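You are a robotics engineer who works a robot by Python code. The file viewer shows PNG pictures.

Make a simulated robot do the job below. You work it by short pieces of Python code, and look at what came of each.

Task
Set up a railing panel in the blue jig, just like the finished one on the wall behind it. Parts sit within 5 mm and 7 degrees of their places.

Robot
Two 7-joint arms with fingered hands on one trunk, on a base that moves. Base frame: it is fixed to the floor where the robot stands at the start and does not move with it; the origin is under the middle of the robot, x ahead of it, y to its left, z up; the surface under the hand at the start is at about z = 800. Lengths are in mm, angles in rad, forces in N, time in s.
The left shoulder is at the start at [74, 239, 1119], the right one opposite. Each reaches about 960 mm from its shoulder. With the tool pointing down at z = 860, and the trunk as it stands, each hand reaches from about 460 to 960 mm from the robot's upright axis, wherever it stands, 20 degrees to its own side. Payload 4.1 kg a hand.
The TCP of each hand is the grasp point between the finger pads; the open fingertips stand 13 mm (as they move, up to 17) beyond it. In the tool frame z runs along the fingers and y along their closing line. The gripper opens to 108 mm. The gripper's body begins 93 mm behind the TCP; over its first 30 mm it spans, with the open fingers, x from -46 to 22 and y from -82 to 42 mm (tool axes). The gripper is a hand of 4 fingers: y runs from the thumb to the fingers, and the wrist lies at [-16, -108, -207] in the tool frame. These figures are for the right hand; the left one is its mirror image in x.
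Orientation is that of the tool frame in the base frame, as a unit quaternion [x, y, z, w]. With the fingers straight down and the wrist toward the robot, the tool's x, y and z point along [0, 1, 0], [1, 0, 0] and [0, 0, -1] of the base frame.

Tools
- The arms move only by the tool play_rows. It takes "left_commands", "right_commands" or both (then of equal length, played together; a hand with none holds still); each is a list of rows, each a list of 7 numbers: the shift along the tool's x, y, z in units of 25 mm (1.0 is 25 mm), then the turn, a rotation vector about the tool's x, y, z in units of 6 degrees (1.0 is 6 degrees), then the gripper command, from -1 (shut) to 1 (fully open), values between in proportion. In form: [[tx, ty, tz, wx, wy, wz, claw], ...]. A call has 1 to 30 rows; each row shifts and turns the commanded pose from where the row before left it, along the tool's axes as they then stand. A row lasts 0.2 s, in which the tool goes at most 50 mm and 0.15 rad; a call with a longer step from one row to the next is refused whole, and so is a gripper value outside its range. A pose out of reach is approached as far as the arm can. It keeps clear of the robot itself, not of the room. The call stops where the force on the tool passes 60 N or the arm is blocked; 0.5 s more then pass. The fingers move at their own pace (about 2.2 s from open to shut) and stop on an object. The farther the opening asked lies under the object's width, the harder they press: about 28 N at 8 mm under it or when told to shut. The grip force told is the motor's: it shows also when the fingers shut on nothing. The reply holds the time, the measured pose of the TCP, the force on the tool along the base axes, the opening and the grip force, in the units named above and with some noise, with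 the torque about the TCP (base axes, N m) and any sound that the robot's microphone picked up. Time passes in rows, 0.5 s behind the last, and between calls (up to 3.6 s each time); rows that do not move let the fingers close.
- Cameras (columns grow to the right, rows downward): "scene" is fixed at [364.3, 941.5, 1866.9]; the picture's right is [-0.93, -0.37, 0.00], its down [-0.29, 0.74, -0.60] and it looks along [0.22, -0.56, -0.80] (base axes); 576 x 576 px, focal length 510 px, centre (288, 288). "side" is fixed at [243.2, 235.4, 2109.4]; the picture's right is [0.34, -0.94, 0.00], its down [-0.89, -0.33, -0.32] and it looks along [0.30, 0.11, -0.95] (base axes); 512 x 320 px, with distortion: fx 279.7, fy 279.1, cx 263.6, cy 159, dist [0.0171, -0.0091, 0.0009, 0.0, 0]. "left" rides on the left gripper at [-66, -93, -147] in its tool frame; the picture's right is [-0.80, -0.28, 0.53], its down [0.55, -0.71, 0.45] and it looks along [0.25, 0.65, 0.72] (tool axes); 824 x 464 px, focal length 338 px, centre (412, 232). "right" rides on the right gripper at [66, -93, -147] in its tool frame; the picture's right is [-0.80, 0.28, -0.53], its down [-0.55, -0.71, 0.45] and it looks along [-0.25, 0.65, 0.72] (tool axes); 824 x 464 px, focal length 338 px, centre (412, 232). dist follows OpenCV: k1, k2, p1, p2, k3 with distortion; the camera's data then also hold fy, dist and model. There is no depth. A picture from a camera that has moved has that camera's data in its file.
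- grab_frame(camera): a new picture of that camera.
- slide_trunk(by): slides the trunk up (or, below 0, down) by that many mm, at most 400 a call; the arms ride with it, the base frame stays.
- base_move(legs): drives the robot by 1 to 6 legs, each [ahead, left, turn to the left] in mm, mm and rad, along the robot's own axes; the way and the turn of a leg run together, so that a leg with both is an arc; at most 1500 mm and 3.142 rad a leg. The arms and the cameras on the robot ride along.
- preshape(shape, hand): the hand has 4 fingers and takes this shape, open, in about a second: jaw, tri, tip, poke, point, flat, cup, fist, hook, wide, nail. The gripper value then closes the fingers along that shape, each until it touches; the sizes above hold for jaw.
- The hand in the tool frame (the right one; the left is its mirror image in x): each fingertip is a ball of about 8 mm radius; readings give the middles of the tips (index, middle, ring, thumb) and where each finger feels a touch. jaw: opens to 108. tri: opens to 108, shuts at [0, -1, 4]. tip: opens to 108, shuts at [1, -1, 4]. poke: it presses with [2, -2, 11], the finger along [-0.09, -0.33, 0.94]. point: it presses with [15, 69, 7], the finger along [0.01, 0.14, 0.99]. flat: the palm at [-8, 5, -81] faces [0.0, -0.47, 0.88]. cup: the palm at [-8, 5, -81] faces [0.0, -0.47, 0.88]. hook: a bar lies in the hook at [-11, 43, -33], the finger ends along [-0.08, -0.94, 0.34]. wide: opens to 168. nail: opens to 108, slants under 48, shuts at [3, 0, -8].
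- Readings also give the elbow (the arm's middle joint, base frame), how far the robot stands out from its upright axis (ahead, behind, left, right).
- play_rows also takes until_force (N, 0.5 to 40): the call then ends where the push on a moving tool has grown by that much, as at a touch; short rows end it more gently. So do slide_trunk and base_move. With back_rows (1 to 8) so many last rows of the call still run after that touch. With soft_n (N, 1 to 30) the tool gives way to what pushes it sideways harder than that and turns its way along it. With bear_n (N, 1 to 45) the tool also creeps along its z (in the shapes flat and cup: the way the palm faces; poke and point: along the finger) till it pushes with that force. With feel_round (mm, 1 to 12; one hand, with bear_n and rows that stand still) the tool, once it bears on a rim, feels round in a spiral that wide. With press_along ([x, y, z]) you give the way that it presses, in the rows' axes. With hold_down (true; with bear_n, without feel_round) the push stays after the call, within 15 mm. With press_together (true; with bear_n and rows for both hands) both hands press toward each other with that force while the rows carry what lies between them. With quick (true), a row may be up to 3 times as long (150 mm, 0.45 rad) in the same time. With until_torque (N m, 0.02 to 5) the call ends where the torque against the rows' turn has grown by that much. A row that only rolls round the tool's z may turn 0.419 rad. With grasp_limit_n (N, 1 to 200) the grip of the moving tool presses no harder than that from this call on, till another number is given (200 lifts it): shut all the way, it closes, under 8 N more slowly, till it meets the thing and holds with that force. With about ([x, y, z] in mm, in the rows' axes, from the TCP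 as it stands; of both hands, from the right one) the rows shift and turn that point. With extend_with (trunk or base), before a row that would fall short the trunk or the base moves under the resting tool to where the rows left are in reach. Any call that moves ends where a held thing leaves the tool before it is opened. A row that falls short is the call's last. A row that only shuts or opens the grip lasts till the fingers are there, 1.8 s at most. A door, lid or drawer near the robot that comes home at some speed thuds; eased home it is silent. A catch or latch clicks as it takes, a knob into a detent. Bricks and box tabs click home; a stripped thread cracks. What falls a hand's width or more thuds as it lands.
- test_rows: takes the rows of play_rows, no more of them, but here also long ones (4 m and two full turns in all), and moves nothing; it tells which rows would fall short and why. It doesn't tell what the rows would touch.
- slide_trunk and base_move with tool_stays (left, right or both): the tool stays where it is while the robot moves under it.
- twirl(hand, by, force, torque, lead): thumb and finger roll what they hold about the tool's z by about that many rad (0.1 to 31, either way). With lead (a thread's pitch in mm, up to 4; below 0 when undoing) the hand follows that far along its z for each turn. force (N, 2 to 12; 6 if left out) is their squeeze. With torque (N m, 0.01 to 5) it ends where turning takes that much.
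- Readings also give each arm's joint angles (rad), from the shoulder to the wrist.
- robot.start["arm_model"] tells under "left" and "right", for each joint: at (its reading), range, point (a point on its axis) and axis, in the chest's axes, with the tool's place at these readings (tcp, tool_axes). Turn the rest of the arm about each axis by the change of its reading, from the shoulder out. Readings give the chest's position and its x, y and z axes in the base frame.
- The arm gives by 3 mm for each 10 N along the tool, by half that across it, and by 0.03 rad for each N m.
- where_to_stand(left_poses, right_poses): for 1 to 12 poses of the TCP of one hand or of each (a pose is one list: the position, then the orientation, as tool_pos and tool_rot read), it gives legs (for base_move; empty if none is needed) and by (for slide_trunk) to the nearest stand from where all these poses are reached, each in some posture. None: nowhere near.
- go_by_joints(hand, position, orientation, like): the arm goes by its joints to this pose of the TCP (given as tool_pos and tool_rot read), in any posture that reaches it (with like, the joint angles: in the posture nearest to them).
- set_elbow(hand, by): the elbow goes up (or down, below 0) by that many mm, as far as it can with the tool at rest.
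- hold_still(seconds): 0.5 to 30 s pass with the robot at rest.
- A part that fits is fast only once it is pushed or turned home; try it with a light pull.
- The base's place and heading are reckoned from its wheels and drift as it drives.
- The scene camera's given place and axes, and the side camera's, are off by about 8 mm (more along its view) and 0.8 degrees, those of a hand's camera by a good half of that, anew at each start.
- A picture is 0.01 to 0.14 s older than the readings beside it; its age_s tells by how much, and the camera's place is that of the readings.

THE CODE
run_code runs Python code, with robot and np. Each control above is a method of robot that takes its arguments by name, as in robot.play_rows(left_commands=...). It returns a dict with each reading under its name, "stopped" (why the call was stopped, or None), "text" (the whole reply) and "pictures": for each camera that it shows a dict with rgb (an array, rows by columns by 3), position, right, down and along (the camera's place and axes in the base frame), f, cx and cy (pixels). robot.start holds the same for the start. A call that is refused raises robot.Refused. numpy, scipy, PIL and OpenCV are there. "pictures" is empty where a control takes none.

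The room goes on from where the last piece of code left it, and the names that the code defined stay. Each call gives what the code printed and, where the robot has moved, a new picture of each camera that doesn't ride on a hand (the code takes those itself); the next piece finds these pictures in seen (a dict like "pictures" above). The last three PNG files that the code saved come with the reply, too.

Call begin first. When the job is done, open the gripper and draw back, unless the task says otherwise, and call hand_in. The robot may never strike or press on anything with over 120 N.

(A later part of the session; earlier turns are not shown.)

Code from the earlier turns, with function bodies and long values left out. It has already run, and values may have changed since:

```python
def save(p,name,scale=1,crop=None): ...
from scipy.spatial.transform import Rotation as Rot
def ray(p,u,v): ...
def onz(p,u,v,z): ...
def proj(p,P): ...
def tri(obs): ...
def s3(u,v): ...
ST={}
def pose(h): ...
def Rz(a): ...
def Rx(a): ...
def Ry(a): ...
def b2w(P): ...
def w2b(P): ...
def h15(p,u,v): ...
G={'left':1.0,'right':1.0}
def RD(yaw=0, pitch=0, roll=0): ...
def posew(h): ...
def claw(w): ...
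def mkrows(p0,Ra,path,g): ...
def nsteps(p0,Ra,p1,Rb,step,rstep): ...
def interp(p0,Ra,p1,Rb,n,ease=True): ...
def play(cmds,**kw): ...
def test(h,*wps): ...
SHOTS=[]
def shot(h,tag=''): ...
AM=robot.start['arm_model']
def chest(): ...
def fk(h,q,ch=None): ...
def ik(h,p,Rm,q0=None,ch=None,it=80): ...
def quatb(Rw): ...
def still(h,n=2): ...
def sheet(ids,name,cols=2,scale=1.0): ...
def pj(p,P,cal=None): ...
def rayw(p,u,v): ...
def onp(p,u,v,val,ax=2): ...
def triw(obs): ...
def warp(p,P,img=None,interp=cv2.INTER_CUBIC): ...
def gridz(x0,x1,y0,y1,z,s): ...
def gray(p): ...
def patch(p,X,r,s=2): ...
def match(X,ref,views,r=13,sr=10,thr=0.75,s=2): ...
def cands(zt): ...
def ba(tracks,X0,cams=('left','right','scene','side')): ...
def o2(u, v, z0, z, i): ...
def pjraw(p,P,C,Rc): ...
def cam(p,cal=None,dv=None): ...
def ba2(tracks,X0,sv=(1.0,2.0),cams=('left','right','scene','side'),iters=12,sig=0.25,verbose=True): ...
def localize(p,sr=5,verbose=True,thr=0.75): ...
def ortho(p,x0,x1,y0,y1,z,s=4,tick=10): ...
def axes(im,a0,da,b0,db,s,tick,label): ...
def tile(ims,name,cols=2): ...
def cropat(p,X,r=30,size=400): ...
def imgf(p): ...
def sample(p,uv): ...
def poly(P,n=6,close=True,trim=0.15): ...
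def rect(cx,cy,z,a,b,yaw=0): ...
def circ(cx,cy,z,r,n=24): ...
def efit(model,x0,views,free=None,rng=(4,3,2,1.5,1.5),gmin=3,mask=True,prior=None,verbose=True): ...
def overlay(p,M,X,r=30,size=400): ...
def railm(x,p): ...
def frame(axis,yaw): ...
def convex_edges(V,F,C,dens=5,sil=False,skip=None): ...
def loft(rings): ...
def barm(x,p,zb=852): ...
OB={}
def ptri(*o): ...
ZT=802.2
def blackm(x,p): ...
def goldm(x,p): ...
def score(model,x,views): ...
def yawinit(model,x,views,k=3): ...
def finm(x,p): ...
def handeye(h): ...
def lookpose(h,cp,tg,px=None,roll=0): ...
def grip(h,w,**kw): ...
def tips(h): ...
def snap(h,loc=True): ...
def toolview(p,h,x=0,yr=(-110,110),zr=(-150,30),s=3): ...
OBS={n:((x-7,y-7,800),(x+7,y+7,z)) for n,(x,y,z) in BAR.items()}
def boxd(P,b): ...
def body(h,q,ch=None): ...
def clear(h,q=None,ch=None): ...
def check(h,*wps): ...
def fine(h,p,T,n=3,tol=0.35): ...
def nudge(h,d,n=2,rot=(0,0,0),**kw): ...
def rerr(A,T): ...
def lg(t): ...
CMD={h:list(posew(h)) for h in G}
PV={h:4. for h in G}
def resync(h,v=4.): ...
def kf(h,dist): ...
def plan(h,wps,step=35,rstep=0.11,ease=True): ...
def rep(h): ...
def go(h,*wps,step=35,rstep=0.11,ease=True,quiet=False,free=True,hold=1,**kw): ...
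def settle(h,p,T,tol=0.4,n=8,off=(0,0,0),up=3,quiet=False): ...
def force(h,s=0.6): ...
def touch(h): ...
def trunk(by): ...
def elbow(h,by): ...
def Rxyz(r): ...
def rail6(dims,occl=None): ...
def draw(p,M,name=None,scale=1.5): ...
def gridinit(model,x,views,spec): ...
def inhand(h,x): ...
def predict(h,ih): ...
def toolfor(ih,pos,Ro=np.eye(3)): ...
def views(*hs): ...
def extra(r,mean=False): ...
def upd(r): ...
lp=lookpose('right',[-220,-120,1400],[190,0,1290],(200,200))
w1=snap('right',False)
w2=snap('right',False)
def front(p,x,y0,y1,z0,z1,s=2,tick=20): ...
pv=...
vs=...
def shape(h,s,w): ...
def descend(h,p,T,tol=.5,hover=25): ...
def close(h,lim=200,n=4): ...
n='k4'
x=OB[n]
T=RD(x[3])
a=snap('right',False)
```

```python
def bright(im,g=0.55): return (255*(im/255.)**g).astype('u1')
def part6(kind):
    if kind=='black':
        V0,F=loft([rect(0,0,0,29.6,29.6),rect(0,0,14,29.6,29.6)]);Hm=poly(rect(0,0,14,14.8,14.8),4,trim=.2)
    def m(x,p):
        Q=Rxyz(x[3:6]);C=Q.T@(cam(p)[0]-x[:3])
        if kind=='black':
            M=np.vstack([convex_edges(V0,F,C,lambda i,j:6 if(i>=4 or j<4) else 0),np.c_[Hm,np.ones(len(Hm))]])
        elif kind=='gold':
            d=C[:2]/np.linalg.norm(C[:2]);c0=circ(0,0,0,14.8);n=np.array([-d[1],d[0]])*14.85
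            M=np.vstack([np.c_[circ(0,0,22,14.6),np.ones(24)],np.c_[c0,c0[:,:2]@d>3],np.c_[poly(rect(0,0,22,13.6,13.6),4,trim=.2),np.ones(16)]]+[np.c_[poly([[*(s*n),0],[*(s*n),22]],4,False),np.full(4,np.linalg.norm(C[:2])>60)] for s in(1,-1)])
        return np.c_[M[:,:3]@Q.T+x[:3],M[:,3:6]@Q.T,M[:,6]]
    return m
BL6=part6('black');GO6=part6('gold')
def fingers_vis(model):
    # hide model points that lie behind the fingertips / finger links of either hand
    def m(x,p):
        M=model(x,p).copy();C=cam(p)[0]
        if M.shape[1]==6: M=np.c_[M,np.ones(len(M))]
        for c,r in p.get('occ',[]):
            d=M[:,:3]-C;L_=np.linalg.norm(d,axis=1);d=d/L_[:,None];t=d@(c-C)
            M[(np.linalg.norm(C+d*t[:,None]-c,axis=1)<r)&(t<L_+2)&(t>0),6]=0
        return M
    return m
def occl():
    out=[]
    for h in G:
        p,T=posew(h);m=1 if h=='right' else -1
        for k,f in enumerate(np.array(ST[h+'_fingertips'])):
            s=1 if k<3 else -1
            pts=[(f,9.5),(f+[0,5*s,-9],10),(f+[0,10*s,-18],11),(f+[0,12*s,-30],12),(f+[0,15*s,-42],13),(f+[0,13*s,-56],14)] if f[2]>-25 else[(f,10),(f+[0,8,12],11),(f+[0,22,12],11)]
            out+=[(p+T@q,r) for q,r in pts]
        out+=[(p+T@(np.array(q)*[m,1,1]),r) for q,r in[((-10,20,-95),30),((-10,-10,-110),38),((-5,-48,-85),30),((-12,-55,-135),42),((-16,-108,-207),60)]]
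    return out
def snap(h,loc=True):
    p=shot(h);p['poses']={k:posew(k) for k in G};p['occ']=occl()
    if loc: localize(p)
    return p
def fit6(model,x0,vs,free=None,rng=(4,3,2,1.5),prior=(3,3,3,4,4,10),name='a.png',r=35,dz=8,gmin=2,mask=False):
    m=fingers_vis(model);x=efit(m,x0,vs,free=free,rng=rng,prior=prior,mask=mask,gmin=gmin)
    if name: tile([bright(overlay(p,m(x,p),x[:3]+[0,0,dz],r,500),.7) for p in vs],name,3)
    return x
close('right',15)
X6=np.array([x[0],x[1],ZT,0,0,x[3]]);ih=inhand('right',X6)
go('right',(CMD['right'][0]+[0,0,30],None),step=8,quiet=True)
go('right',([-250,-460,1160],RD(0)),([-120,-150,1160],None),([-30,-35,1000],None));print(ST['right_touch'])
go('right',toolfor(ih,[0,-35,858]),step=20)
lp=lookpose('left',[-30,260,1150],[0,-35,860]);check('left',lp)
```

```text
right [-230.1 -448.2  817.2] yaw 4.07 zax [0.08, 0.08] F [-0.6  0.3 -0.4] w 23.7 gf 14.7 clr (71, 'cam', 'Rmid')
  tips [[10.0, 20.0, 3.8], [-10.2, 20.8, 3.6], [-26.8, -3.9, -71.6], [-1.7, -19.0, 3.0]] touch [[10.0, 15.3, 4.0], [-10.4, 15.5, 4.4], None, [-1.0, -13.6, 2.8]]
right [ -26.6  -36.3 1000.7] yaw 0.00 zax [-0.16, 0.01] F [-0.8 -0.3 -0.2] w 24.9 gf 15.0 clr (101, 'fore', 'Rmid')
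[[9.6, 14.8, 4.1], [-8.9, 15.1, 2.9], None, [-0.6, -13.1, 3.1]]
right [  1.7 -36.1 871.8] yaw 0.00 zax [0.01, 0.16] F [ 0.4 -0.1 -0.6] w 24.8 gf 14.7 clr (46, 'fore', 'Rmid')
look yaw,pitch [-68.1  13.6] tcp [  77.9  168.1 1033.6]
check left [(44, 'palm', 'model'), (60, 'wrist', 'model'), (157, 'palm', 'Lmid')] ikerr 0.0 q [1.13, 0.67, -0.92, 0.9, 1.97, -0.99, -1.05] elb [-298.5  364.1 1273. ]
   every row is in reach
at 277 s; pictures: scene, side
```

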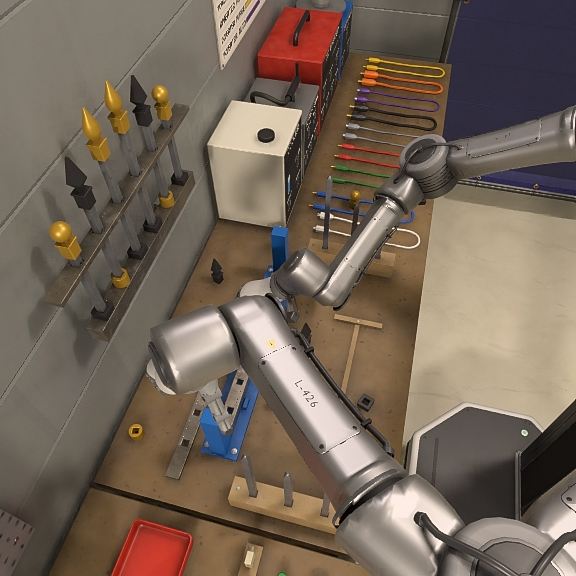

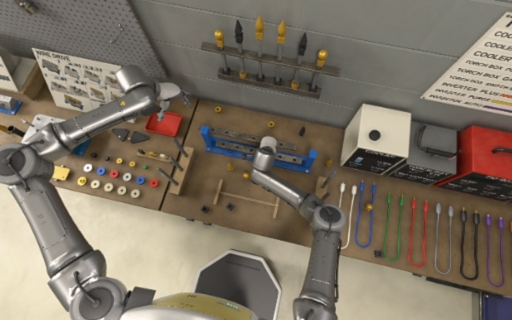

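```python
elbow('right',50);rep('right')
lp=lookpose('left',[-60,250,1150],[0,-35,860],(580,170));check('left',lp);go('left',lp)
vs=views('right','left');X6=fit6(BL6,predict('right',ih),vs);print(predict('right',ih))
save(vs[0],'b.png',1.5)
```

```text
right [  1.6 -35.9 872. ] yaw 0.00 zax [0.01, 0.16] F [ 0.  -0.8 -0.9] w 24.8 gf 15.2 clr (78, 'fore', 'Rmid')
look yaw,pitch [-60.    8.1] tcp [  54.   184.4 1022.2]
check left [(66, 'palm', 'model'), (91, 'wrist', 'model'), (117, 'palm', 'Lmid')] ikerr 0.0 q [1.1, 0.81, -1.09, 1.2, 1.83, -0.79, -0.69] elb [-321.   411.4 1282.6]
   every row is in reach
left [  51.8  185.1 1020.3] yaw -60.24 zax [3.88, -6.45] F [ 0.2  0.1 -0.3] w 107.9 gf 0.1 clr (72, 'palm', 'model')
loc 97 right 12 med 0.12 dv [-0.4 -0.5  1.4  0.6 -0.8  0.3]
loc 98 left 29 med 0.13 dv [-0.  -0.4 -0.3  0.9 -0.5 -0.9]
[-0.65, -34.87, 856.2, -0.57, 5.68, -1.09] n 68 mad 0.35
[  1.4 -35.7 856.9   0.1   0.1  -0.3]
at 281 s; pictures: scene, side, a.png, b.png
```

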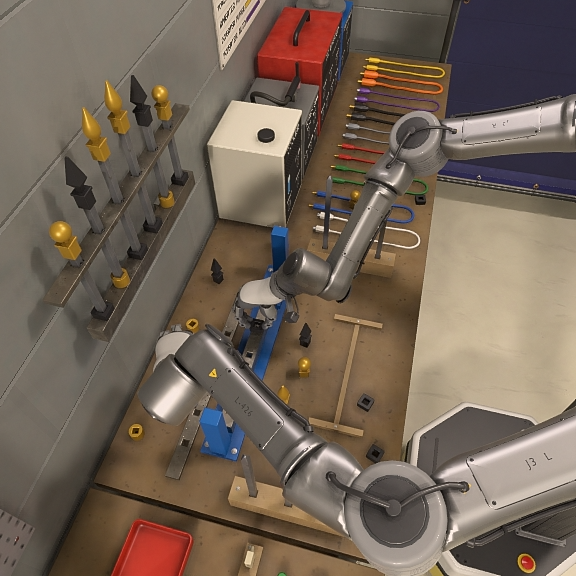

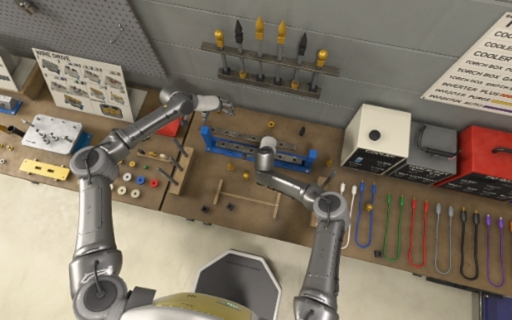

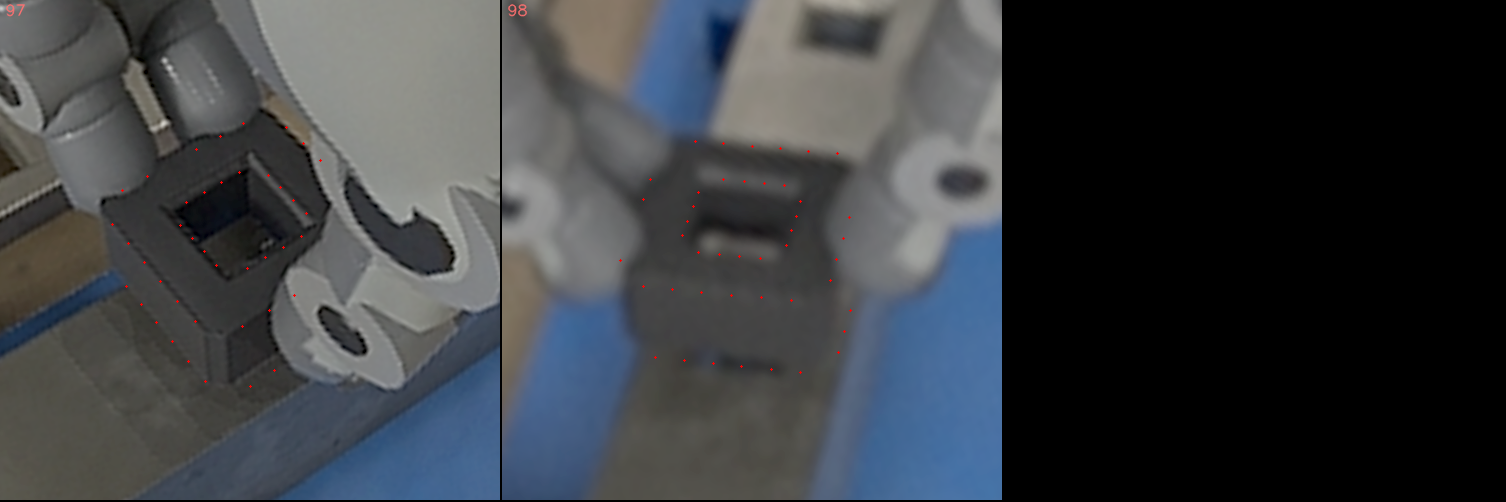

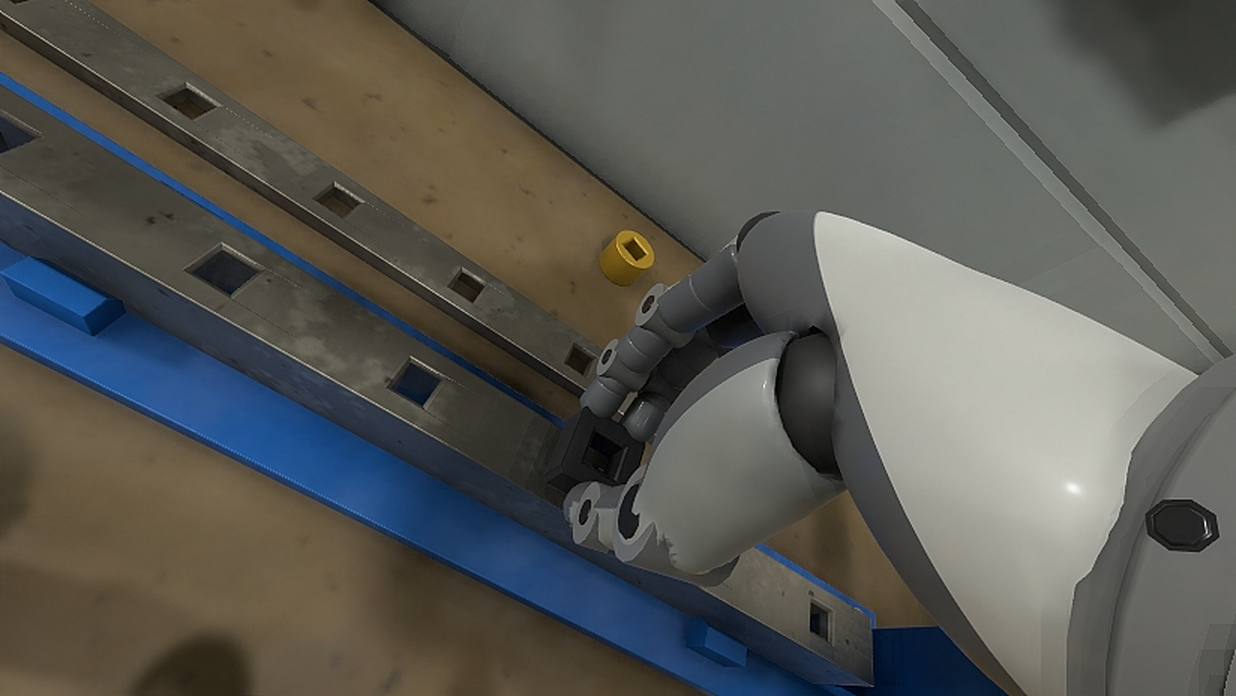

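```python
def HOLE(k): 
    y=(k-2.5)*69.85-0.05;return np.array([-0.1-0.0017*y,y])
ZR=846.5
def setdown(h,ih,xy,z,Ro=np.eye(3),f=2.5,over=4,tol=.35,gap=3):
    p,T=toolfor(ih,[*xy,z+gap],Ro);settle(h,p,T,tol=tol,n=8,up=2)
    p,T=toolfor(ih,[*xy,z-over],Ro);r=go(h,(p,T),step=1,ease=False,until_force=f);print('  part',predict(h,ih),force(h)[0]);return r
def release(h,w,up=40):
    grip(h,w);still(h,1);resync(h);go(h,(CMD[h][0]+[0,0,up],None),step=10,quiet=True)
ih=(np.array([ih[0][0],0.8,ih[0][2]]),ih[1])
setdown('right',ih,HOLE(2),ZR);release('right',44)
go('right',([30,-100,960],RD(10,-22)));vs=views('right','left')
X6=fit6(BL6,[*HOLE(2),ZR,0,0,0],vs,free=[0,1,5])
tile([bright(ortho(p,-25,25,-60,-10,ZR+14,10,5),.7) for p in vs],'b.png')
```

```text
settle n 8 e [-0.49, 1.13, -0.8] right [ -1.4 -33.9 863.7] yaw 0.00 zax [0.25, 0.07] F [ 0.1 -0.6 -0.4] w 24.9 gf 15.1 clr (74, 'fore', 'Rmid')
  >> stopped in row 7 (right hand): the force on the tool changed by as much as was asked; the commanded pose now lies on the row's line, as far along as the tool got
STOPPED stopped in row 7 (right hand): the force on the tool changed by as much as was asked; the commanded pose now lies on the row's line, as far along as the tool got
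right [  0.6 -34.6 860.6] yaw 0.00 zax [0.25, 0.07] F [ 1.  -0.5 -0.3] w 25.0 gf 15.2 clr (73, 'fore', 'Rmid')
  part [  1.4 -34.6 845.6  -0.   -0.2  -0.3] [ 0.3 -0.1  1. ]
right [  29.2 -101.7  960. ] yaw 10.23 zax [-21.14, -3.57] F [ 0.2 -0.   0.3] w 44.4 gf 0.0 clr (71, 'palm', 'model')
loc 99 right 15 med 0.14 dv [ 0.6  1.5  0.9  1.5 -1.   1.4]
loc 100 left 28 med 0.12 dv [ 0.2 -0.4 -0.5  0.8 -0.2 -0.9]
[-0.71, -34.21, 846.5, 0.0, 0.0, 1.67] n 85 mad 0.32
at 298 s; pictures: scene, side, a.png, b.png
```

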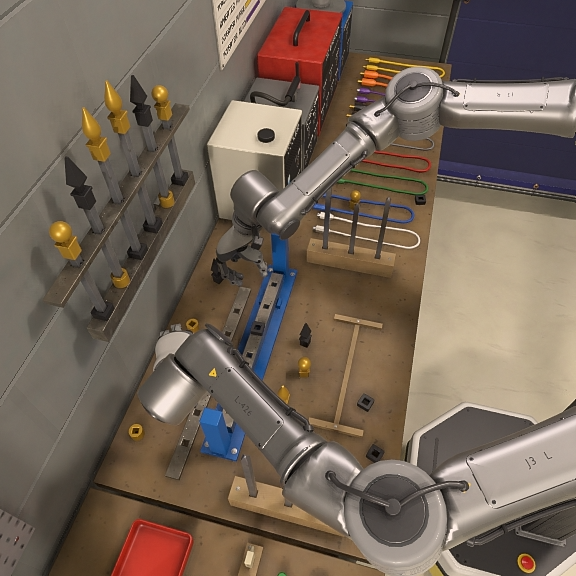

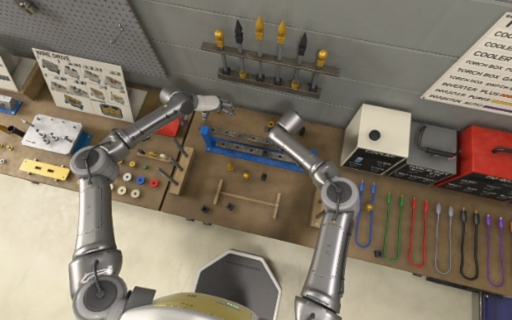

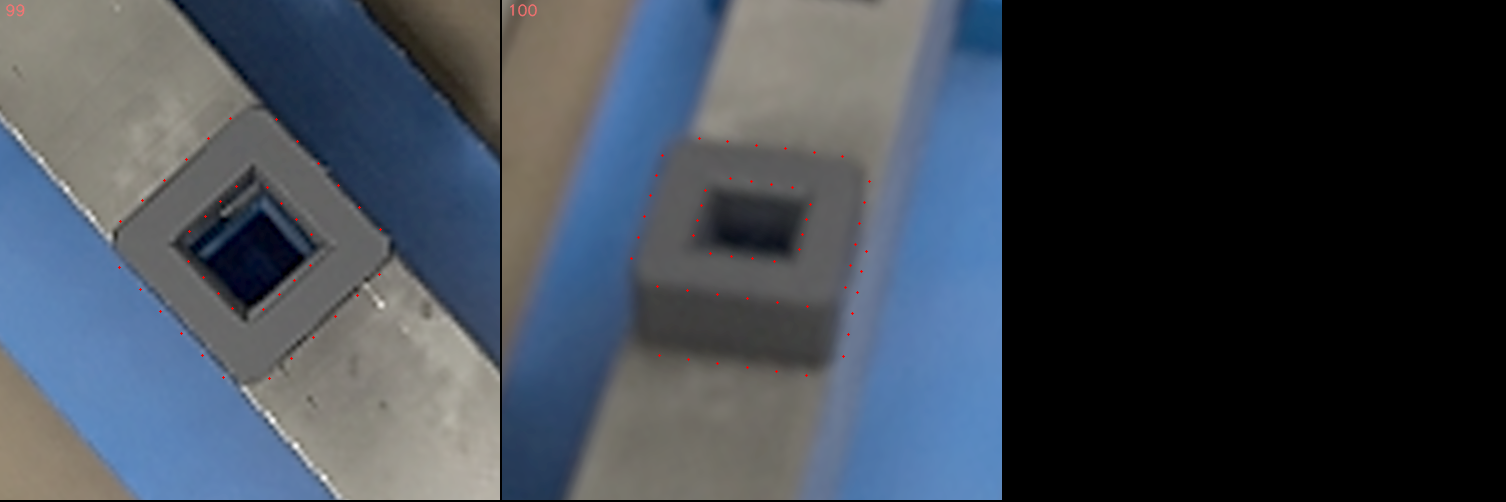

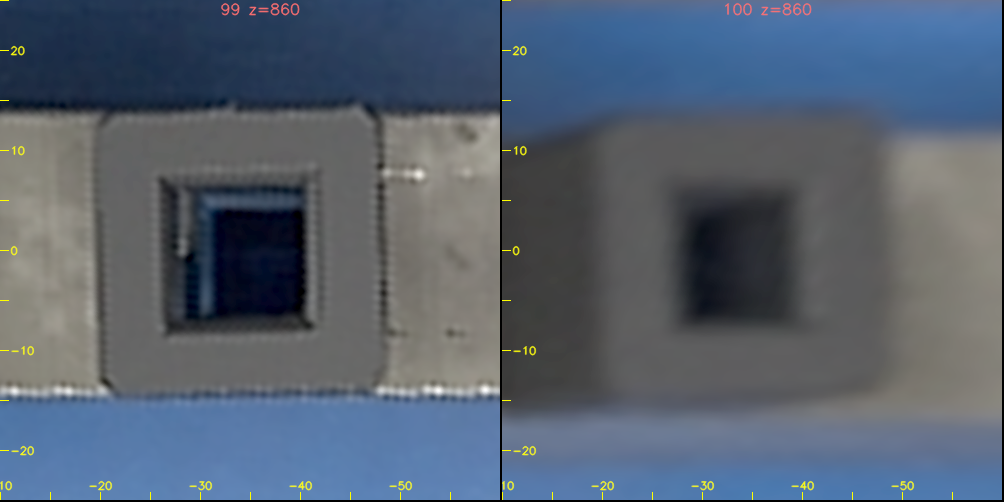

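```python
def part6(kind):
    V0,F=loft([rect(0,0,0,28.1,28.1),rect(0,0,14,28.1,28.1)]);Hm=poly(rect(0,0,14,15.6,15.6),4,trim=.2)
    def m(x,p):
        Q=Rxyz(x[3:6]);C=Q.T@(cam(p)[0]-x[:3])
        if kind=='black':
            M=np.vstack([convex_edges(V0,F,C,lambda i,j:6 if(i>=4 or j<4) else 0),np.c_[Hm,np.ones(len(Hm))]])
        elif kind=='gold':
            d=C[:2]/np.linalg.norm(C[:2]);c0=circ(0,0,0,14.6);n=np.array([-d[1],d[0]])*14.6
            M=np.vstack([np.c_[circ(0,0,22,14.6),np.ones(24)],np.c_[c0,c0[:,:2]@d>3],np.c_[poly(rect(0,0,21,13.0,13.0),4,trim=.2),np.ones(16)]]+[np.c_[poly([[*(s*n),0],[*(s*n),22]],4,False),np.full(4,np.linalg.norm(C[:2])>60)] for s in(1,-1)])
        return np.c_[M[:,:3]@Q.T+x[:3],M[:,3:6]@Q.T,M[:,6]]
    return m
BL6=part6('black');GO6=part6('gold')
def play(cmds,**kw):
    n=len(next(iter(cmds.values())))
    for i in range(0,n,30):
        r=upd(robot.play_rows(**{h+'_commands':v[i:i+30] for h,v in cmds.items()},**kw))
        extra(r)
        if r['stopped']: break
    return r
def setdown(h,ih,xy,z,Ro=np.eye(3),f=2.5,over=4,gap=4,tol=.45):
    p,T=toolfor(ih,[*xy,z+gap],Ro);settle(h,p,T,tol=.7,n=4,up=2,quiet=True)
    p,T=toolfor(ih,[*xy,z-over],Ro);r=go(h,(p,T),step=1,ease=False,until_force=f,quiet=True)
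    if not r['stopped']: print('NO TOUCH')
    zc=posew(h)[0][2];CMD[h]=[np.r_[p[:2],zc],T];PV[h]=.5
    for i in range(10):
        e=predict(h,ih)[:2]-xy
        if np.linalg.norm(e)<tol and posew(h)[0][2]<zc+1.0: break
        q=np.r_[p[:2],zc+.4];go(h,(q+[0,0,1.5+np.random.rand()],T),(q,T),quiet=True,free=False);CMD[h][0][:2]+=0.3*(posew(h)[0]-q)[:2]
    print('  tries',i,'part',predict(h,ih),'F',force(h)[0]);return r
def padmid(h):
    t=ST[h+'_touch'];f=[v[1] for v in t[:3] if v is not None];g=np.array(ST[h+'_fingertips']);k=[i for i in range(3) if t[i] is not None]
    return ((np.mean(f)+t[3][1])/2+(g[k,1].mean()+g[3,1])/2)/2
COL={2:X6}
n='k3';x=OB[n];T=RD(x[3],0,0)@Rxyz([0,-5,0])
check('right',([-60,-100,1160],RD(0)),([-250,-450,1170],None),([x[0],x[1],1000],T),([x[0],x[1],816],T))
go('right',([-60,-100,1160],RD(0)),([-250,-450,1170],None),([x[0],x[1],1000],T));descend('right',[x[0],x[1],816.5],T)
a=snap('right',False);X6=fit6(BL6,[x[0],x[1],ZT,0,0,x[3]],[a],free=[0,1,5])
```

```text
check right [(77, 'palm', 'model'), (119, 'wrist', 'model'), (141, 'palm', 'Rtall'), (156, 'palm', 'Rmid')] ikerr 432.0 q [2.21, 2.48, -2.54, 1.86, -0.71, 0.0, 1.57] elb [-788.3 -604.8 1355.3]
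   every row is in reach
  >> right hand out of reach, approached as far as the arm can: row 1 (row 1: joint 3 at its end (1 is at the shoulder); short by 16.0 mm and 0.017 rad)
right [-313.6 -582.8 1034.2] yaw 12.26 zax [1.0, -4.01] F [0.7 0.1 0.1] w 44.4 gf 0.0 clr (238, 'palm', 'Rmid')
Traceback (most recent call last):
  File "code43", line 37, in <module>
    go('right',([-60,-100,1160],RD(0)),([-250,-450,1170],None),([x[0],x[1],1000],T));descend('right',[x[0],x[1],816.5],T)
    ~~^^^^^^^^^^^^^^^^^^^^^^^^^^^^^^^^^^^^^^^^^^^^^^^^^^^^^^^^^^^^^^^^^^^^^^^^^^^^^^
  File "code28", line 23, in go
    if (r['stopped'] or e>8) and not any(k in kw for k in('until_force','bear_n','soft_n')): raise RuntimeError('go stopped/short %s %.1f'%(r['stopped'],e))
                                                                                             ^^^^^^^^^^^^^^^^^^^^^^^^^^^^^^^^^^^^^^^^^^^^^^^^^^^^^^^^^^^^^^^
RuntimeError: go stopped/short None 49.0
at 306 s; pictures: scene, side
```

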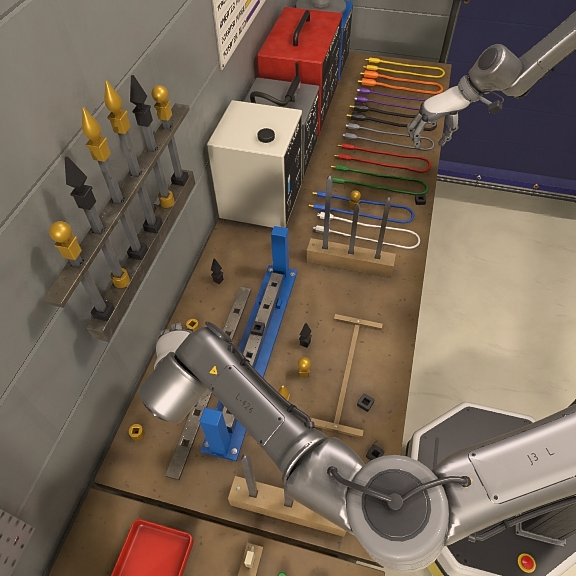

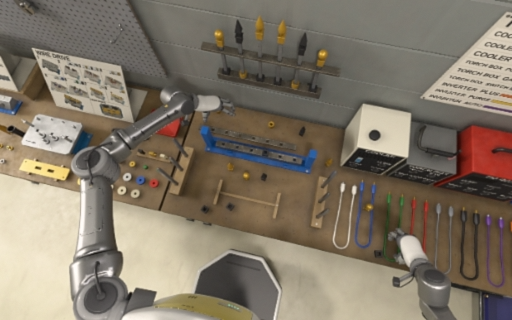

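```python
print(ST['right_joint angles'],b2w(ST['right_elbow']))
elbow('right',-120);print(ST['right_joint angles'],b2w(ST['right_elbow']))
check('right',([x[0],x[1],1000],T),([x[0],x[1],816],T))
```

```text
[1.625, 2.011, -2.56, 1.995, -0.239, -0.038, 1.66] [-671.3 -628.1 1468. ]
  >> right hand out of reach, approached as far as the arm can: row 1
[1.625, 2.011, -2.56, 1.995, -0.239, -0.038, 1.66] [-671.3 -628.1 1468. ]
check right [(257, 'palm', 'cooler'), (287, 'cam', 'Rmid'), (329, 'upper', 'leftupper')] ikerr 431.6 q [2.21, 2.47, -2.54, 1.86, -0.78, 0.0, 1.64] elb [-787.5 -609.9 1355.8]
   right hand would fall short: row 1, 2 (row 1: joint 3 at its end (1 is at the shoulder); short by 46.0 mm and 0.052 rad; another posture of the arm reaches the last pose; with extend_with the robot looks for a place from which the rows are in reach)
at 307 s; pictures: scene, side
```

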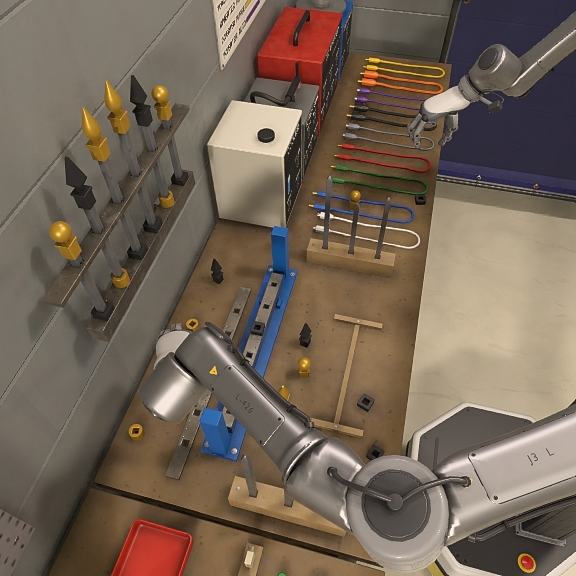

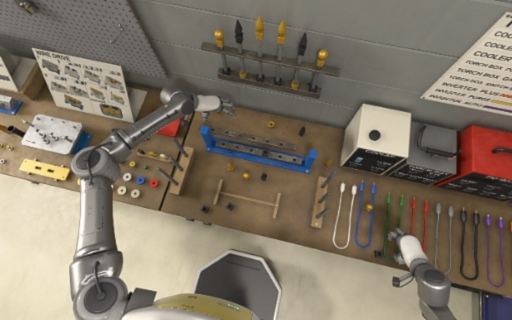

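```python
p0=posew('right')[0]
try: go('right',(p0+[40,60,110],RD(12,-8)))
except RuntimeError as e: print(e)
print(p0,ST['right_joint angles'],b2w(ST['right_elbow']))
elbow('right',-170);print(ST['right_joint angles'],b2w(ST['right_elbow']));rep('right')
check('right',([x[0],x[1],1000],T),([x[0],x[1],816],T))
```

```text
right [-272.9 -521.7 1144.7] yaw 11.96 zax [-8.41, -1.75] F [-0. -1.  0.] w 44.4 gf 0.1 clr (233, 'palm', 'Rmid')
[-313.4 -582.9 1034.2] [0.106, 2.105, -0.562, 2.278, 1.445, -0.45, 0.529] [-640.2 -600.9 1549.1]
  >> right hand out of reach, approached as far as the arm can: row 1
[2.206, 2.072, -2.494, 2.281, 1.332, -0.799, 0.431] [-673.6 -629.3 1454.9]
right [-272.5 -522.2 1144.6] yaw 11.96 zax [-8.25, -1.75] F [-0.4 -0.3 -1.2] w 44.4 gf 0.1 clr (234, 'palm', 'Rmid')
check right [(228, 'palm', 'Rmid'), (255, 'palm', 'cooler'), (256, 'palm', 'Rtall'), (260, 'cam', 'Rmid')] ikerr 436.4 q [2.19, 2.48, -2.54, 1.92, -0.5, -0.05, 1.35] elb [-792.1 -605.7 1356.1]
   right hand would fall short: row 1, 2 (row 1: joint 3 at its end (1 is at the shoulder); short by 39.0 mm and 0.035 rad; another posture of the arm reaches the last pose; with extend_with the robot looks for a place from which the rows are in reach)
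at 312 s; pictures: scene, side
```

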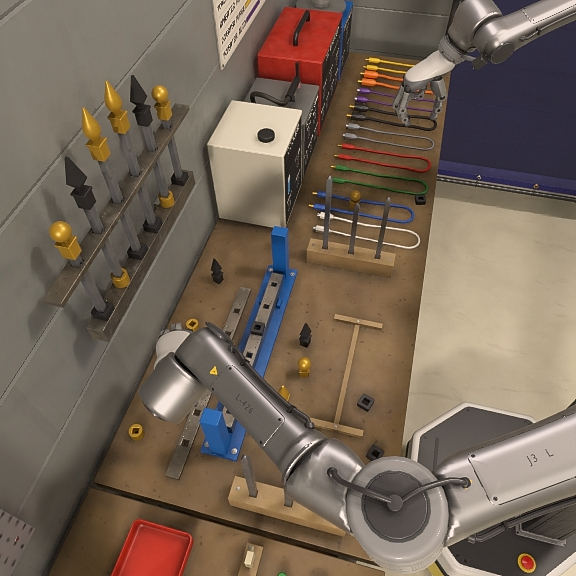

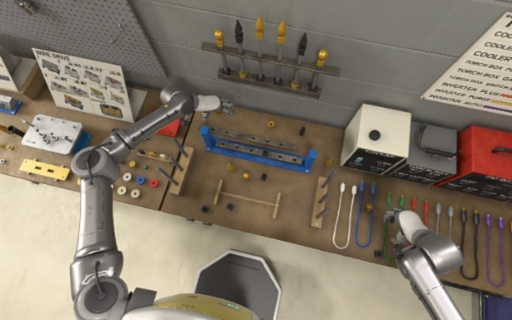

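```python
def margin(h,q):
    rg=np.array(AM[h]['range']);return float(np.minimum(q-rg[:,0],rg[:,1]-q).min())
def sols(h,p,T,dz=0,n=30,seed=0):
    rs=np.random.RandomState(seed);c,C=chest();ch=(c+[0,0,dz],C);out=[]
    for i in range(n):
        q0=np.array([rs.uniform(-.3,2),rs.uniform(.3,1.6),rs.uniform(-1.8,.2),1.8,rs.uniform(-1.5,2),-rs.uniform(.3,1.5),rs.uniform(-1,2)])
        q,e1,e2,pts=ik(h,p,T,q0,ch,it=30)
        if e1<1 and all(np.abs(q-o[0]).max()>.3 for o in out): out.append((q,pts[3]))
    for q,e in sorted(out,key=lambda o:o[1][2]): print(dz,np.round(q,2).tolist(),e,'m %.2f'%margin(h,q),clear(h,q,ch)[0])
    return out
for dz in(0,-150):
    sols('right',[x[0],x[1],816],T,dz);print();sols('right',[x[0],x[1],1000],T,dz);print('--')
```

```text
0 [-0.0, 0.21, 0.78, 1.71, 0.65, -1.43, -1.0] [-636.8 -366.7  991. ] m 0.58 (255, 'palm', 'Rmid')
0 [-0.31, 0.65, 0.24, 1.73, 0.94, -0.94, -0.55] [-744.2 -499.9 1068.6] m 0.78 (255, 'palm', 'Rmid')
0 [-0.37, 1.03, -0.15, 1.74, 0.98, -0.53, -0.19] [-741.4 -586.8 1167.3] m 0.78 (255, 'palm', 'Rmid')
0 [-0.28, 1.21, -0.41, 1.37, -1.16, 0.29, 2.08] [-704.9 -617.5 1215.7] m 0.87 (255, 'palm', 'Rmid')
0 [-0.29, 1.26, -0.51, 1.71, 0.73, -0.23, 0.29] [-705.2 -623.8 1232.1] m 0.81 (255, 'palm', 'Rmid')
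0 [-0.21, 1.32, -0.68, 1.45, -0.6, 0.1, 1.67] [-684.1 -630.4 1246.2] m 0.95 (255, 'palm', 'Rmid')
0 [-0.2, 1.35, -0.74, 1.6, 0.15, -0.05, 0.95] [-683.5 -632.6 1253.4] m 0.91 (255, 'palm', 'Rmid')
0 [-0.19, 1.35, -0.75, 1.53, -0.16, 0.01, 1.26] [-680.9 -632.8 1253.6] m 0.96 (255, 'palm', 'Rmid')
0 [0.42, 1.52, -1.36, 1.48, -2.63, -0.08, -2.24] [-578.4 -639.7 1326.2] m 0.23 (255, 'palm', 'Rmid')

0 [0.14, 0.32, 0.89, 2.07, 0.68, -1.92, -0.77] [-583.7 -404.2 1010.4] m 0.09 (254, 'fore', 'Rmid')
0 [-0.31, 0.75, 0.51, 2.09, 1.03, -1.35, -0.34] [-741.5 -533.  1097.9] m 0.42 (258, 'palm', 'Rmid')
0 [-0.68, 1.37, 0.21, 2.08, 1.12, -0.61, 0.07] [-761.4 -633.2 1312.9] m 0.43 (258, 'palm', 'Rmid')
0 [-0.85, 1.65, 0.09, 2.05, 0.89, -0.25, 0.45] [-715.5 -642.7 1403.8] m 0.30 (258, 'palm', 'Rmid')
0 [-0.78, 1.7, -0.03, 1.74, -0.78, 0.18, 2.12] [-699.3 -643.5 1410.7] m 0.37 (258, 'palm', 'Rmid')
0 [-0.85, 1.76, -0.06, 1.83, -0.26, 0.06, 1.64] [-688.4 -641.5 1428.4] m 0.30 (258, 'palm', 'Rmid')
0 [-0.89, 1.77, -0.03, 1.9, 0.09, -0.01, 1.29] [-688.1 -640.8 1431.9] m 0.26 (258, 'palm', 'Rmid')
--
-150 [-0.1, 0.44, 0.68, 2.03, 0.83, -1.62, -0.61] [-673.  -446.2  872.5] m 0.39 (255, 'palm', 'Rmid')
-150 [-0.31, 0.71, 0.47, 2.04, 0.99, -1.3, -0.38] [-744.2 -520.8  936.7] m 0.47 (255, 'palm', 'Rmid')
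-150 [-0.46, 0.98, 0.3, 2.04, 1.07, -0.98, -0.2] [-772.7 -580.9 1022.5] m 0.47 (255, 'palm', 'Rmid')
-150 [-0.63, 1.4, 0.05, 2.03, 1.03, -0.49, 0.14] [-747.6 -636.5 1164.2] m 0.48 (255, 'palm', 'Rmid')
-150 [-0.65, 1.6, -0.14, 2.0, 0.77, -0.24, 0.51] [-711.6 -645.2 1224.5] m 0.50 (255, 'palm', 'Rmid')
-150 [-0.62, 1.68, -0.27, 1.95, 0.46, -0.12, 0.86] [-695.2 -645.7 1243. ] m 0.53 (255, 'palm', 'Rmid')
-150 [-0.55, 1.69, -0.36, 1.77, -0.44, 0.07, 1.77] [-687.1 -646.2 1244.2] m 0.60 (255, 'palm', 'Rmid')
-150 [-0.57, 1.7, -0.36, 1.87, 0.05, -0.03, 1.28] [-686.9 -645.7 1248.9] m 0.58 (255, 'palm', 'Rmid')

-150 [0.06, 0.71, 0.82, 2.2, 1.08, -1.98, -0.28] [-614.7 -530.4  936.7] m 0.03 (258, 'palm', 'Rmid')
-150 [-0.28, 0.99, 0.72, 2.2, 1.28, -1.53, -0.12] [-721.1 -594.5 1023.4] m 0.31 (258, 'palm', 'Rmid')
-150 [-0.6, 1.24, 0.71, 2.19, 1.39, -1.16, -0.04] [-769.3 -625.2 1130. ] m 0.32 (258, 'palm', 'Rmid')
-150 [-0.93, 1.43, 0.81, 2.18, 1.46, -0.85, 0.01] [-778.  -632.4 1226. ] m 0.22 (258, 'palm', 'Rmid')
-150 [1.21, 2.23, -1.7, 2.24, 1.61, -0.4, -0.02] [-738.8 -603.9 1364. ] m 0.27 (258, 'palm', 'Rmid')
-150 [0.67, 2.22, -1.48, 2.0, -0.23, 0.25, 1.76] [-706.4 -594.  1400.7] m 0.35 (258, 'palm', 'Rmid')
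-150 [0.59, 2.25, -1.2, 2.24, 1.82, -0.2, -0.12] [-700.9 -584.6 1417.9] m 0.28 (258, 'palm', 'Rmid')
-150 [0.34, 2.27, -1.23, 2.14, 0.51, 0.15, 1.1] [-682.8 -577.  1432.6] m 0.29 (258, 'palm', 'Rmid')
-150 [-0.14, 2.4, -0.62, 1.96, -2.83, -0.27, -1.53] [-613.  -539.8 1474.3] m 0.03 (258, 'palm', 'Rmid')
--
at 312 s; pictures: none, as the robot has not moved
```

```python
def gj(h,p,T,like):
    q,e1,e2,pts=ik(h,p,T,like,it=25);print('gj',np.round(q,2).tolist(),round(e1,1),pts[3])
    r=upd(robot.go_by_joints(hand=h,position=w2b(p).tolist(),orientation=quatb(T),like=q.tolist()));extra(r);resync(h);rep(h);print(ST[h+'_joint angles'])
gj('right',[-290,-620,1200],RD(12,0),[0.2,1.1,0.3,2.1,1.4,-1.4,0])
if check('right',([x[0],x[1],1000],T),([x[0],x[1],816],T))>30:
    go('right',([x[0],x[1],1000],T));print(ST['right_joint angles']);descend('right',[x[0],x[1],816.5],T)
    a=snap('right',False);X6=fit6(BL6,[x[0],x[1],ZT,0,0,x[3]],[a],free=[0,1,5]);save(a,'b.png',1.5)
```

```text
gj [-0.26, 1.23, 0.67, 2.07, 1.44, -1.43, 0.02] 0.0 [-697.5 -630.7 1250.6]
right [-291.1 -620.3 1199.3] yaw 11.91 zax [-0.17, 0.15] F [0.6 0.1 0.3] w 44.4 gf 0.0 clr (316, 'palm', 'cooler')
[-0.265, 1.211, 0.688, 2.07, 1.44, -1.442, 0.012]
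check right [(255, 'palm', 'Rmid'), (271, 'cam', 'Rmid'), (288, 'palm', 'cooler')] ikerr 0.0 q [-0.33, 0.72, 0.17, 1.74, 0.96, -0.87, -0.49] elb [-748.8 -518.2 1086.5]
   every row is in reach
right [-327.8 -612.5 1001.4] yaw 14.99 zax [1.39, -4.69] F [ 0.7 -0.9  0.2] w 44.4 gf 0.0 clr (260, 'palm', 'Rmid')
[-0.419, 0.902, 0.429, 2.094, 1.087, -1.157, -0.236]
settle n 6 e [-0.67, 0.22, -0.3] right [-330.3 -613.7  816.2] yaw 15.00 zax [1.56, -4.84] F [ 0.8 -0.3  0.4] w 44.4 gf 0.0 clr (257, 'palm', 'Rmid')
[-332.27, -614.21, 802.2, 0.0, 0.0, 14.22] n 47 mad 0.23
at 331 s; pictures: scene, side, a.png, b.png
```

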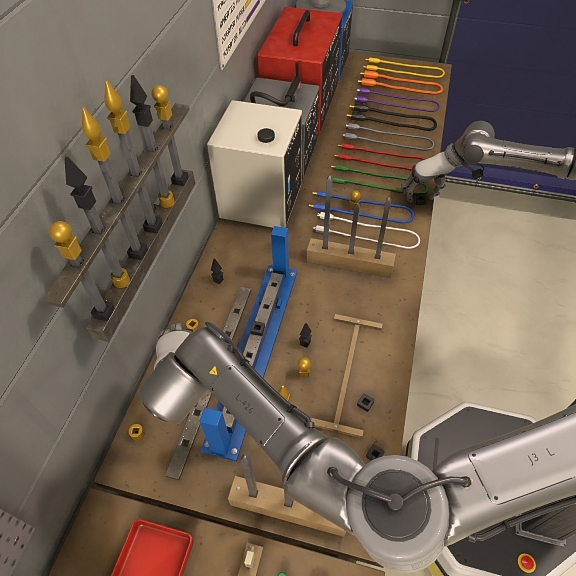

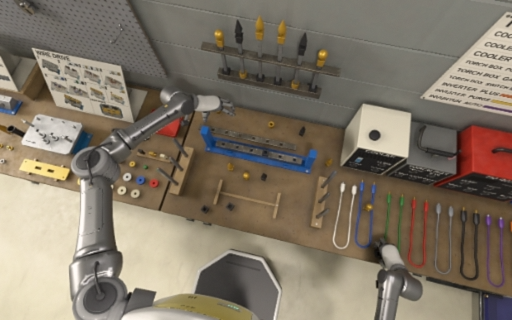

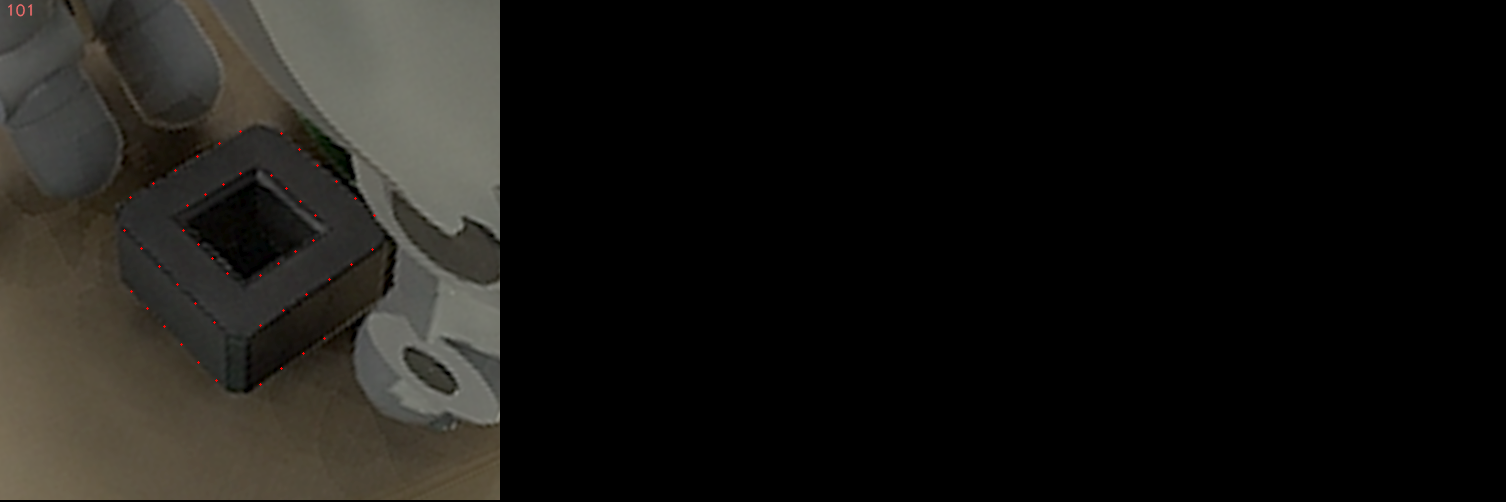

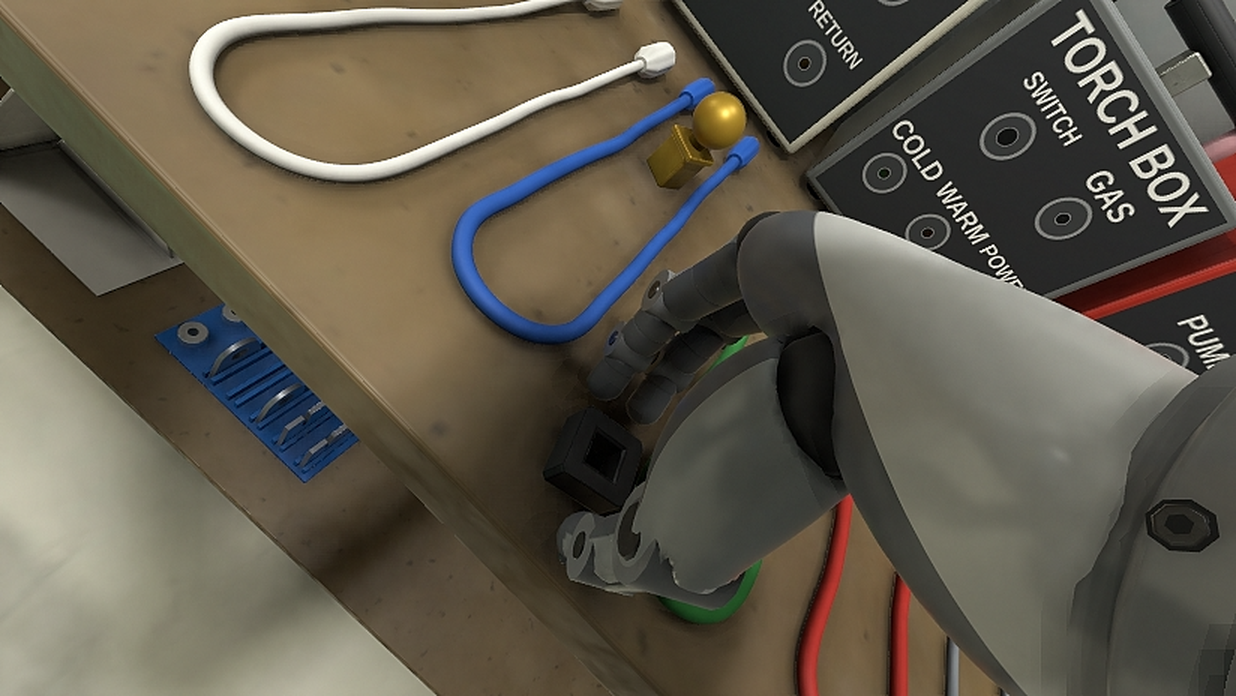

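```python
close('right',15);a=snap('right',False);X6=fit6(BL6,X6,[a],free=[0,1,5]);ih=inhand('right',X6);print(ih[0],padmid('right'))
go('right',(CMD['right'][0]+[0,0,30],None),step=8,quiet=True)
go('right',([-300,-600,1200],RD(10,0,-3)));print(ST['right_joint angles'])
check('right',([-150,-200,1200],RD(0,0,-5)),([-30,-175,1050],None),toolfor(ih,[*HOLE(0),ZR]))
```

```text
right [-330.2 -613.6  816.5] yaw 15.00 zax [1.56, -4.84] F [-0.1  0.8  0. ] w 24.6 gf 15.1 clr (257, 'palm', 'Rmid')
  tips [[9.6, 20.0, 4.6], [-9.0, 19.8, 4.8], [-26.9, -3.9, -70.9], [-0.9, -19.9, 2.0]] touch [[9.2, 13.6, 4.8], [-9.3, 13.9, 4.3], None, [-1.1, -15.2, 3.0]]
[-332.36, -614.49, 802.2, 0.0, 0.0, 16.43] n 31 mad 0.16
[ 1.  -2.4 14.3] -0.3624999999999998
right [-298.6 -601.8 1200.6] yaw 10.28 zax [0.41, -2.74] F [-0.5  0.7 -0.8] w 24.6 gf 14.9 clr (325, 'palm', 'cooler')
[-0.295, 1.189, 0.691, 2.187, 1.353, -1.449, 0.103]
check right [(-8, 'fore', 'Rmid'), (11, 'palm', 'postR'), (108, 'palm', 'Rtall'), (152, 'wrist', 'Rtall')] ikerr 0.0 q [0.88, 0.54, -1.32, 1.31, 0.37, -1.01, 1.31] elb [-346.2 -392.1 1161.3]
   every row is in reach
at 339 s; pictures: scene, side, a.png
```

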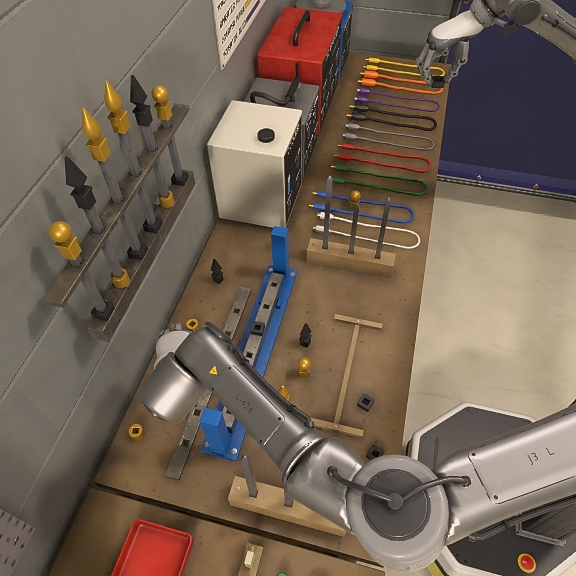

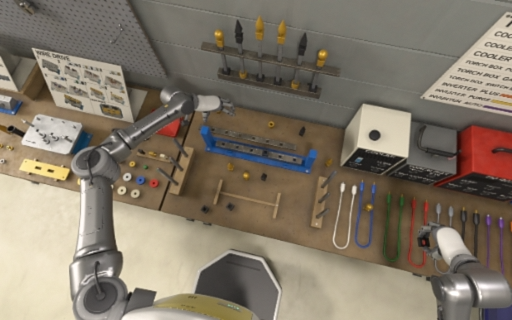

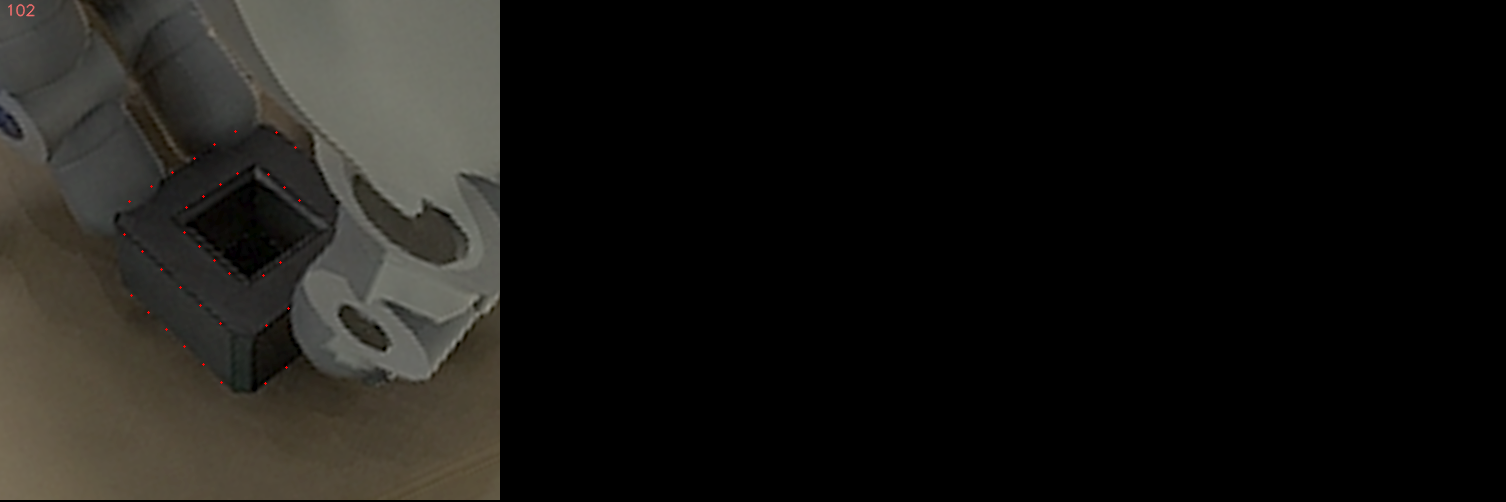

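```python
def predclear(h,p,T,skip=('palm',)):
    p0,Ra,path=plan(h,[(p,T)],50,0.2,False);q=np.array(ST[h+'_joint angles']);w=[]
    for a,A in path:
        q,e1,e2,pts=ik(h,a,A,q,it=10);w+=[c for c in clear_all(h,q) if c[1] not in skip][:1]
    return min(w)
def clear_all(h,q):
    out=[]
    for k,(P,r) in body(h,q).items():
        for n,b in OBS.items(): out.append((round(float(boxd(P,b).min()-r)),k,n))
    return sorted(out)
def safedown(h,p,T,want=35,seg=90,step=25):
    p=np.array(p,float)
    while True:
        a,A=CMD[h];d=np.linalg.norm(p-a);last=d<=seg*1.2
        q,Q=(p,T) if last else(a+(p-a)*seg/d,Rot.from_rotvec(Rot.from_matrix(T@A.T).as_rotvec()*seg/d).as_matrix()@A)
        for i in range(3):
            c=predclear(h,q,Q)
            if c[0]>=want or c[1] not in('fore','upper'): break
            elbow(h,60)
        if c[0]<15: raise RuntimeError('too near %s'%(c,))
        go(h,(q,Q),step=step,quiet=not last)
        if last: break
ih=(np.array([0.5,-1.0,14.3]),Rxyz([0,0,0])@inhand('right',X6)[1]*0+ih[1])
go('right',([-120,-175,1200],RD(0,0,-5)));print(ST['right_joint angles'],b2w(ST['right_elbow']))
elbow('right',120);print(ST['right_joint angles'],b2w(ST['right_elbow']))
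p,T=toolfor(ih,[*HOLE(0),ZR+14])
safedown('right',p+[0,12,130],T);safedown('right',p+[0,6,0],T);print(clear('right'),ST['right_joint angles'])
vs=views('right','left');X6=fit6(BL6,predict('right',ih),vs,prior=(2,2,1,1,1,5));print(predict('right',ih));save(vs[1],'b.png',1.5)
```

```text
right [-119.8 -176.1 1200.5] yaw 0.02 zax [0.19, -5.04] F [ 0.1 -0.3 -0.6] w 23.8 gf 15.3 clr (206, 'fore', 'Rmid')
[1.063, 0.86, -0.887, 2.251, 0.792, -1.812, 1.311] [-337.1 -477.1 1287.9]
[1.415, 1.061, -1.332, 2.278, 0.93, -1.499, 1.543] [-341.1 -499.7 1411.8]
right [   0.7 -161.8 1003.7] yaw -1.20 zax [0.05, -5.12] F [ 0.3 -0.  -0.7] w 23.7 gf 15.5 clr (98, 'palm', 'postR')
right [  -0.8 -169.3  875.4] yaw -1.52 zax [0.12, -5.04] F [-0.1  0.1 -0.8] w 23.7 gf 15.1 clr (15, 'palm', 'postR')
[(15, 'palm', 'postR'), (49, 'fore', 'Rtall'), (51, 'wrist', 'postR')] [1.183, 0.63, -1.824, 1.431, 0.499, -0.887, 1.717]
loc 103 right 8 med 0.10 dv [-0.9  0.2  0.1  0.   0.2  0.6]
loc 104 left 33 med 0.19 dv [-0.4 -0.9 -0.2 -1.4 -0.1 -0.3]
[-2.26, -168.65, 862.08, -0.55, -1.52, 0.41] n 75 mad 0.21
[  -1.8 -170.   861.1    0.     0.    -0.1]
at 353 s; pictures: scene, side, a.png, b.png
```

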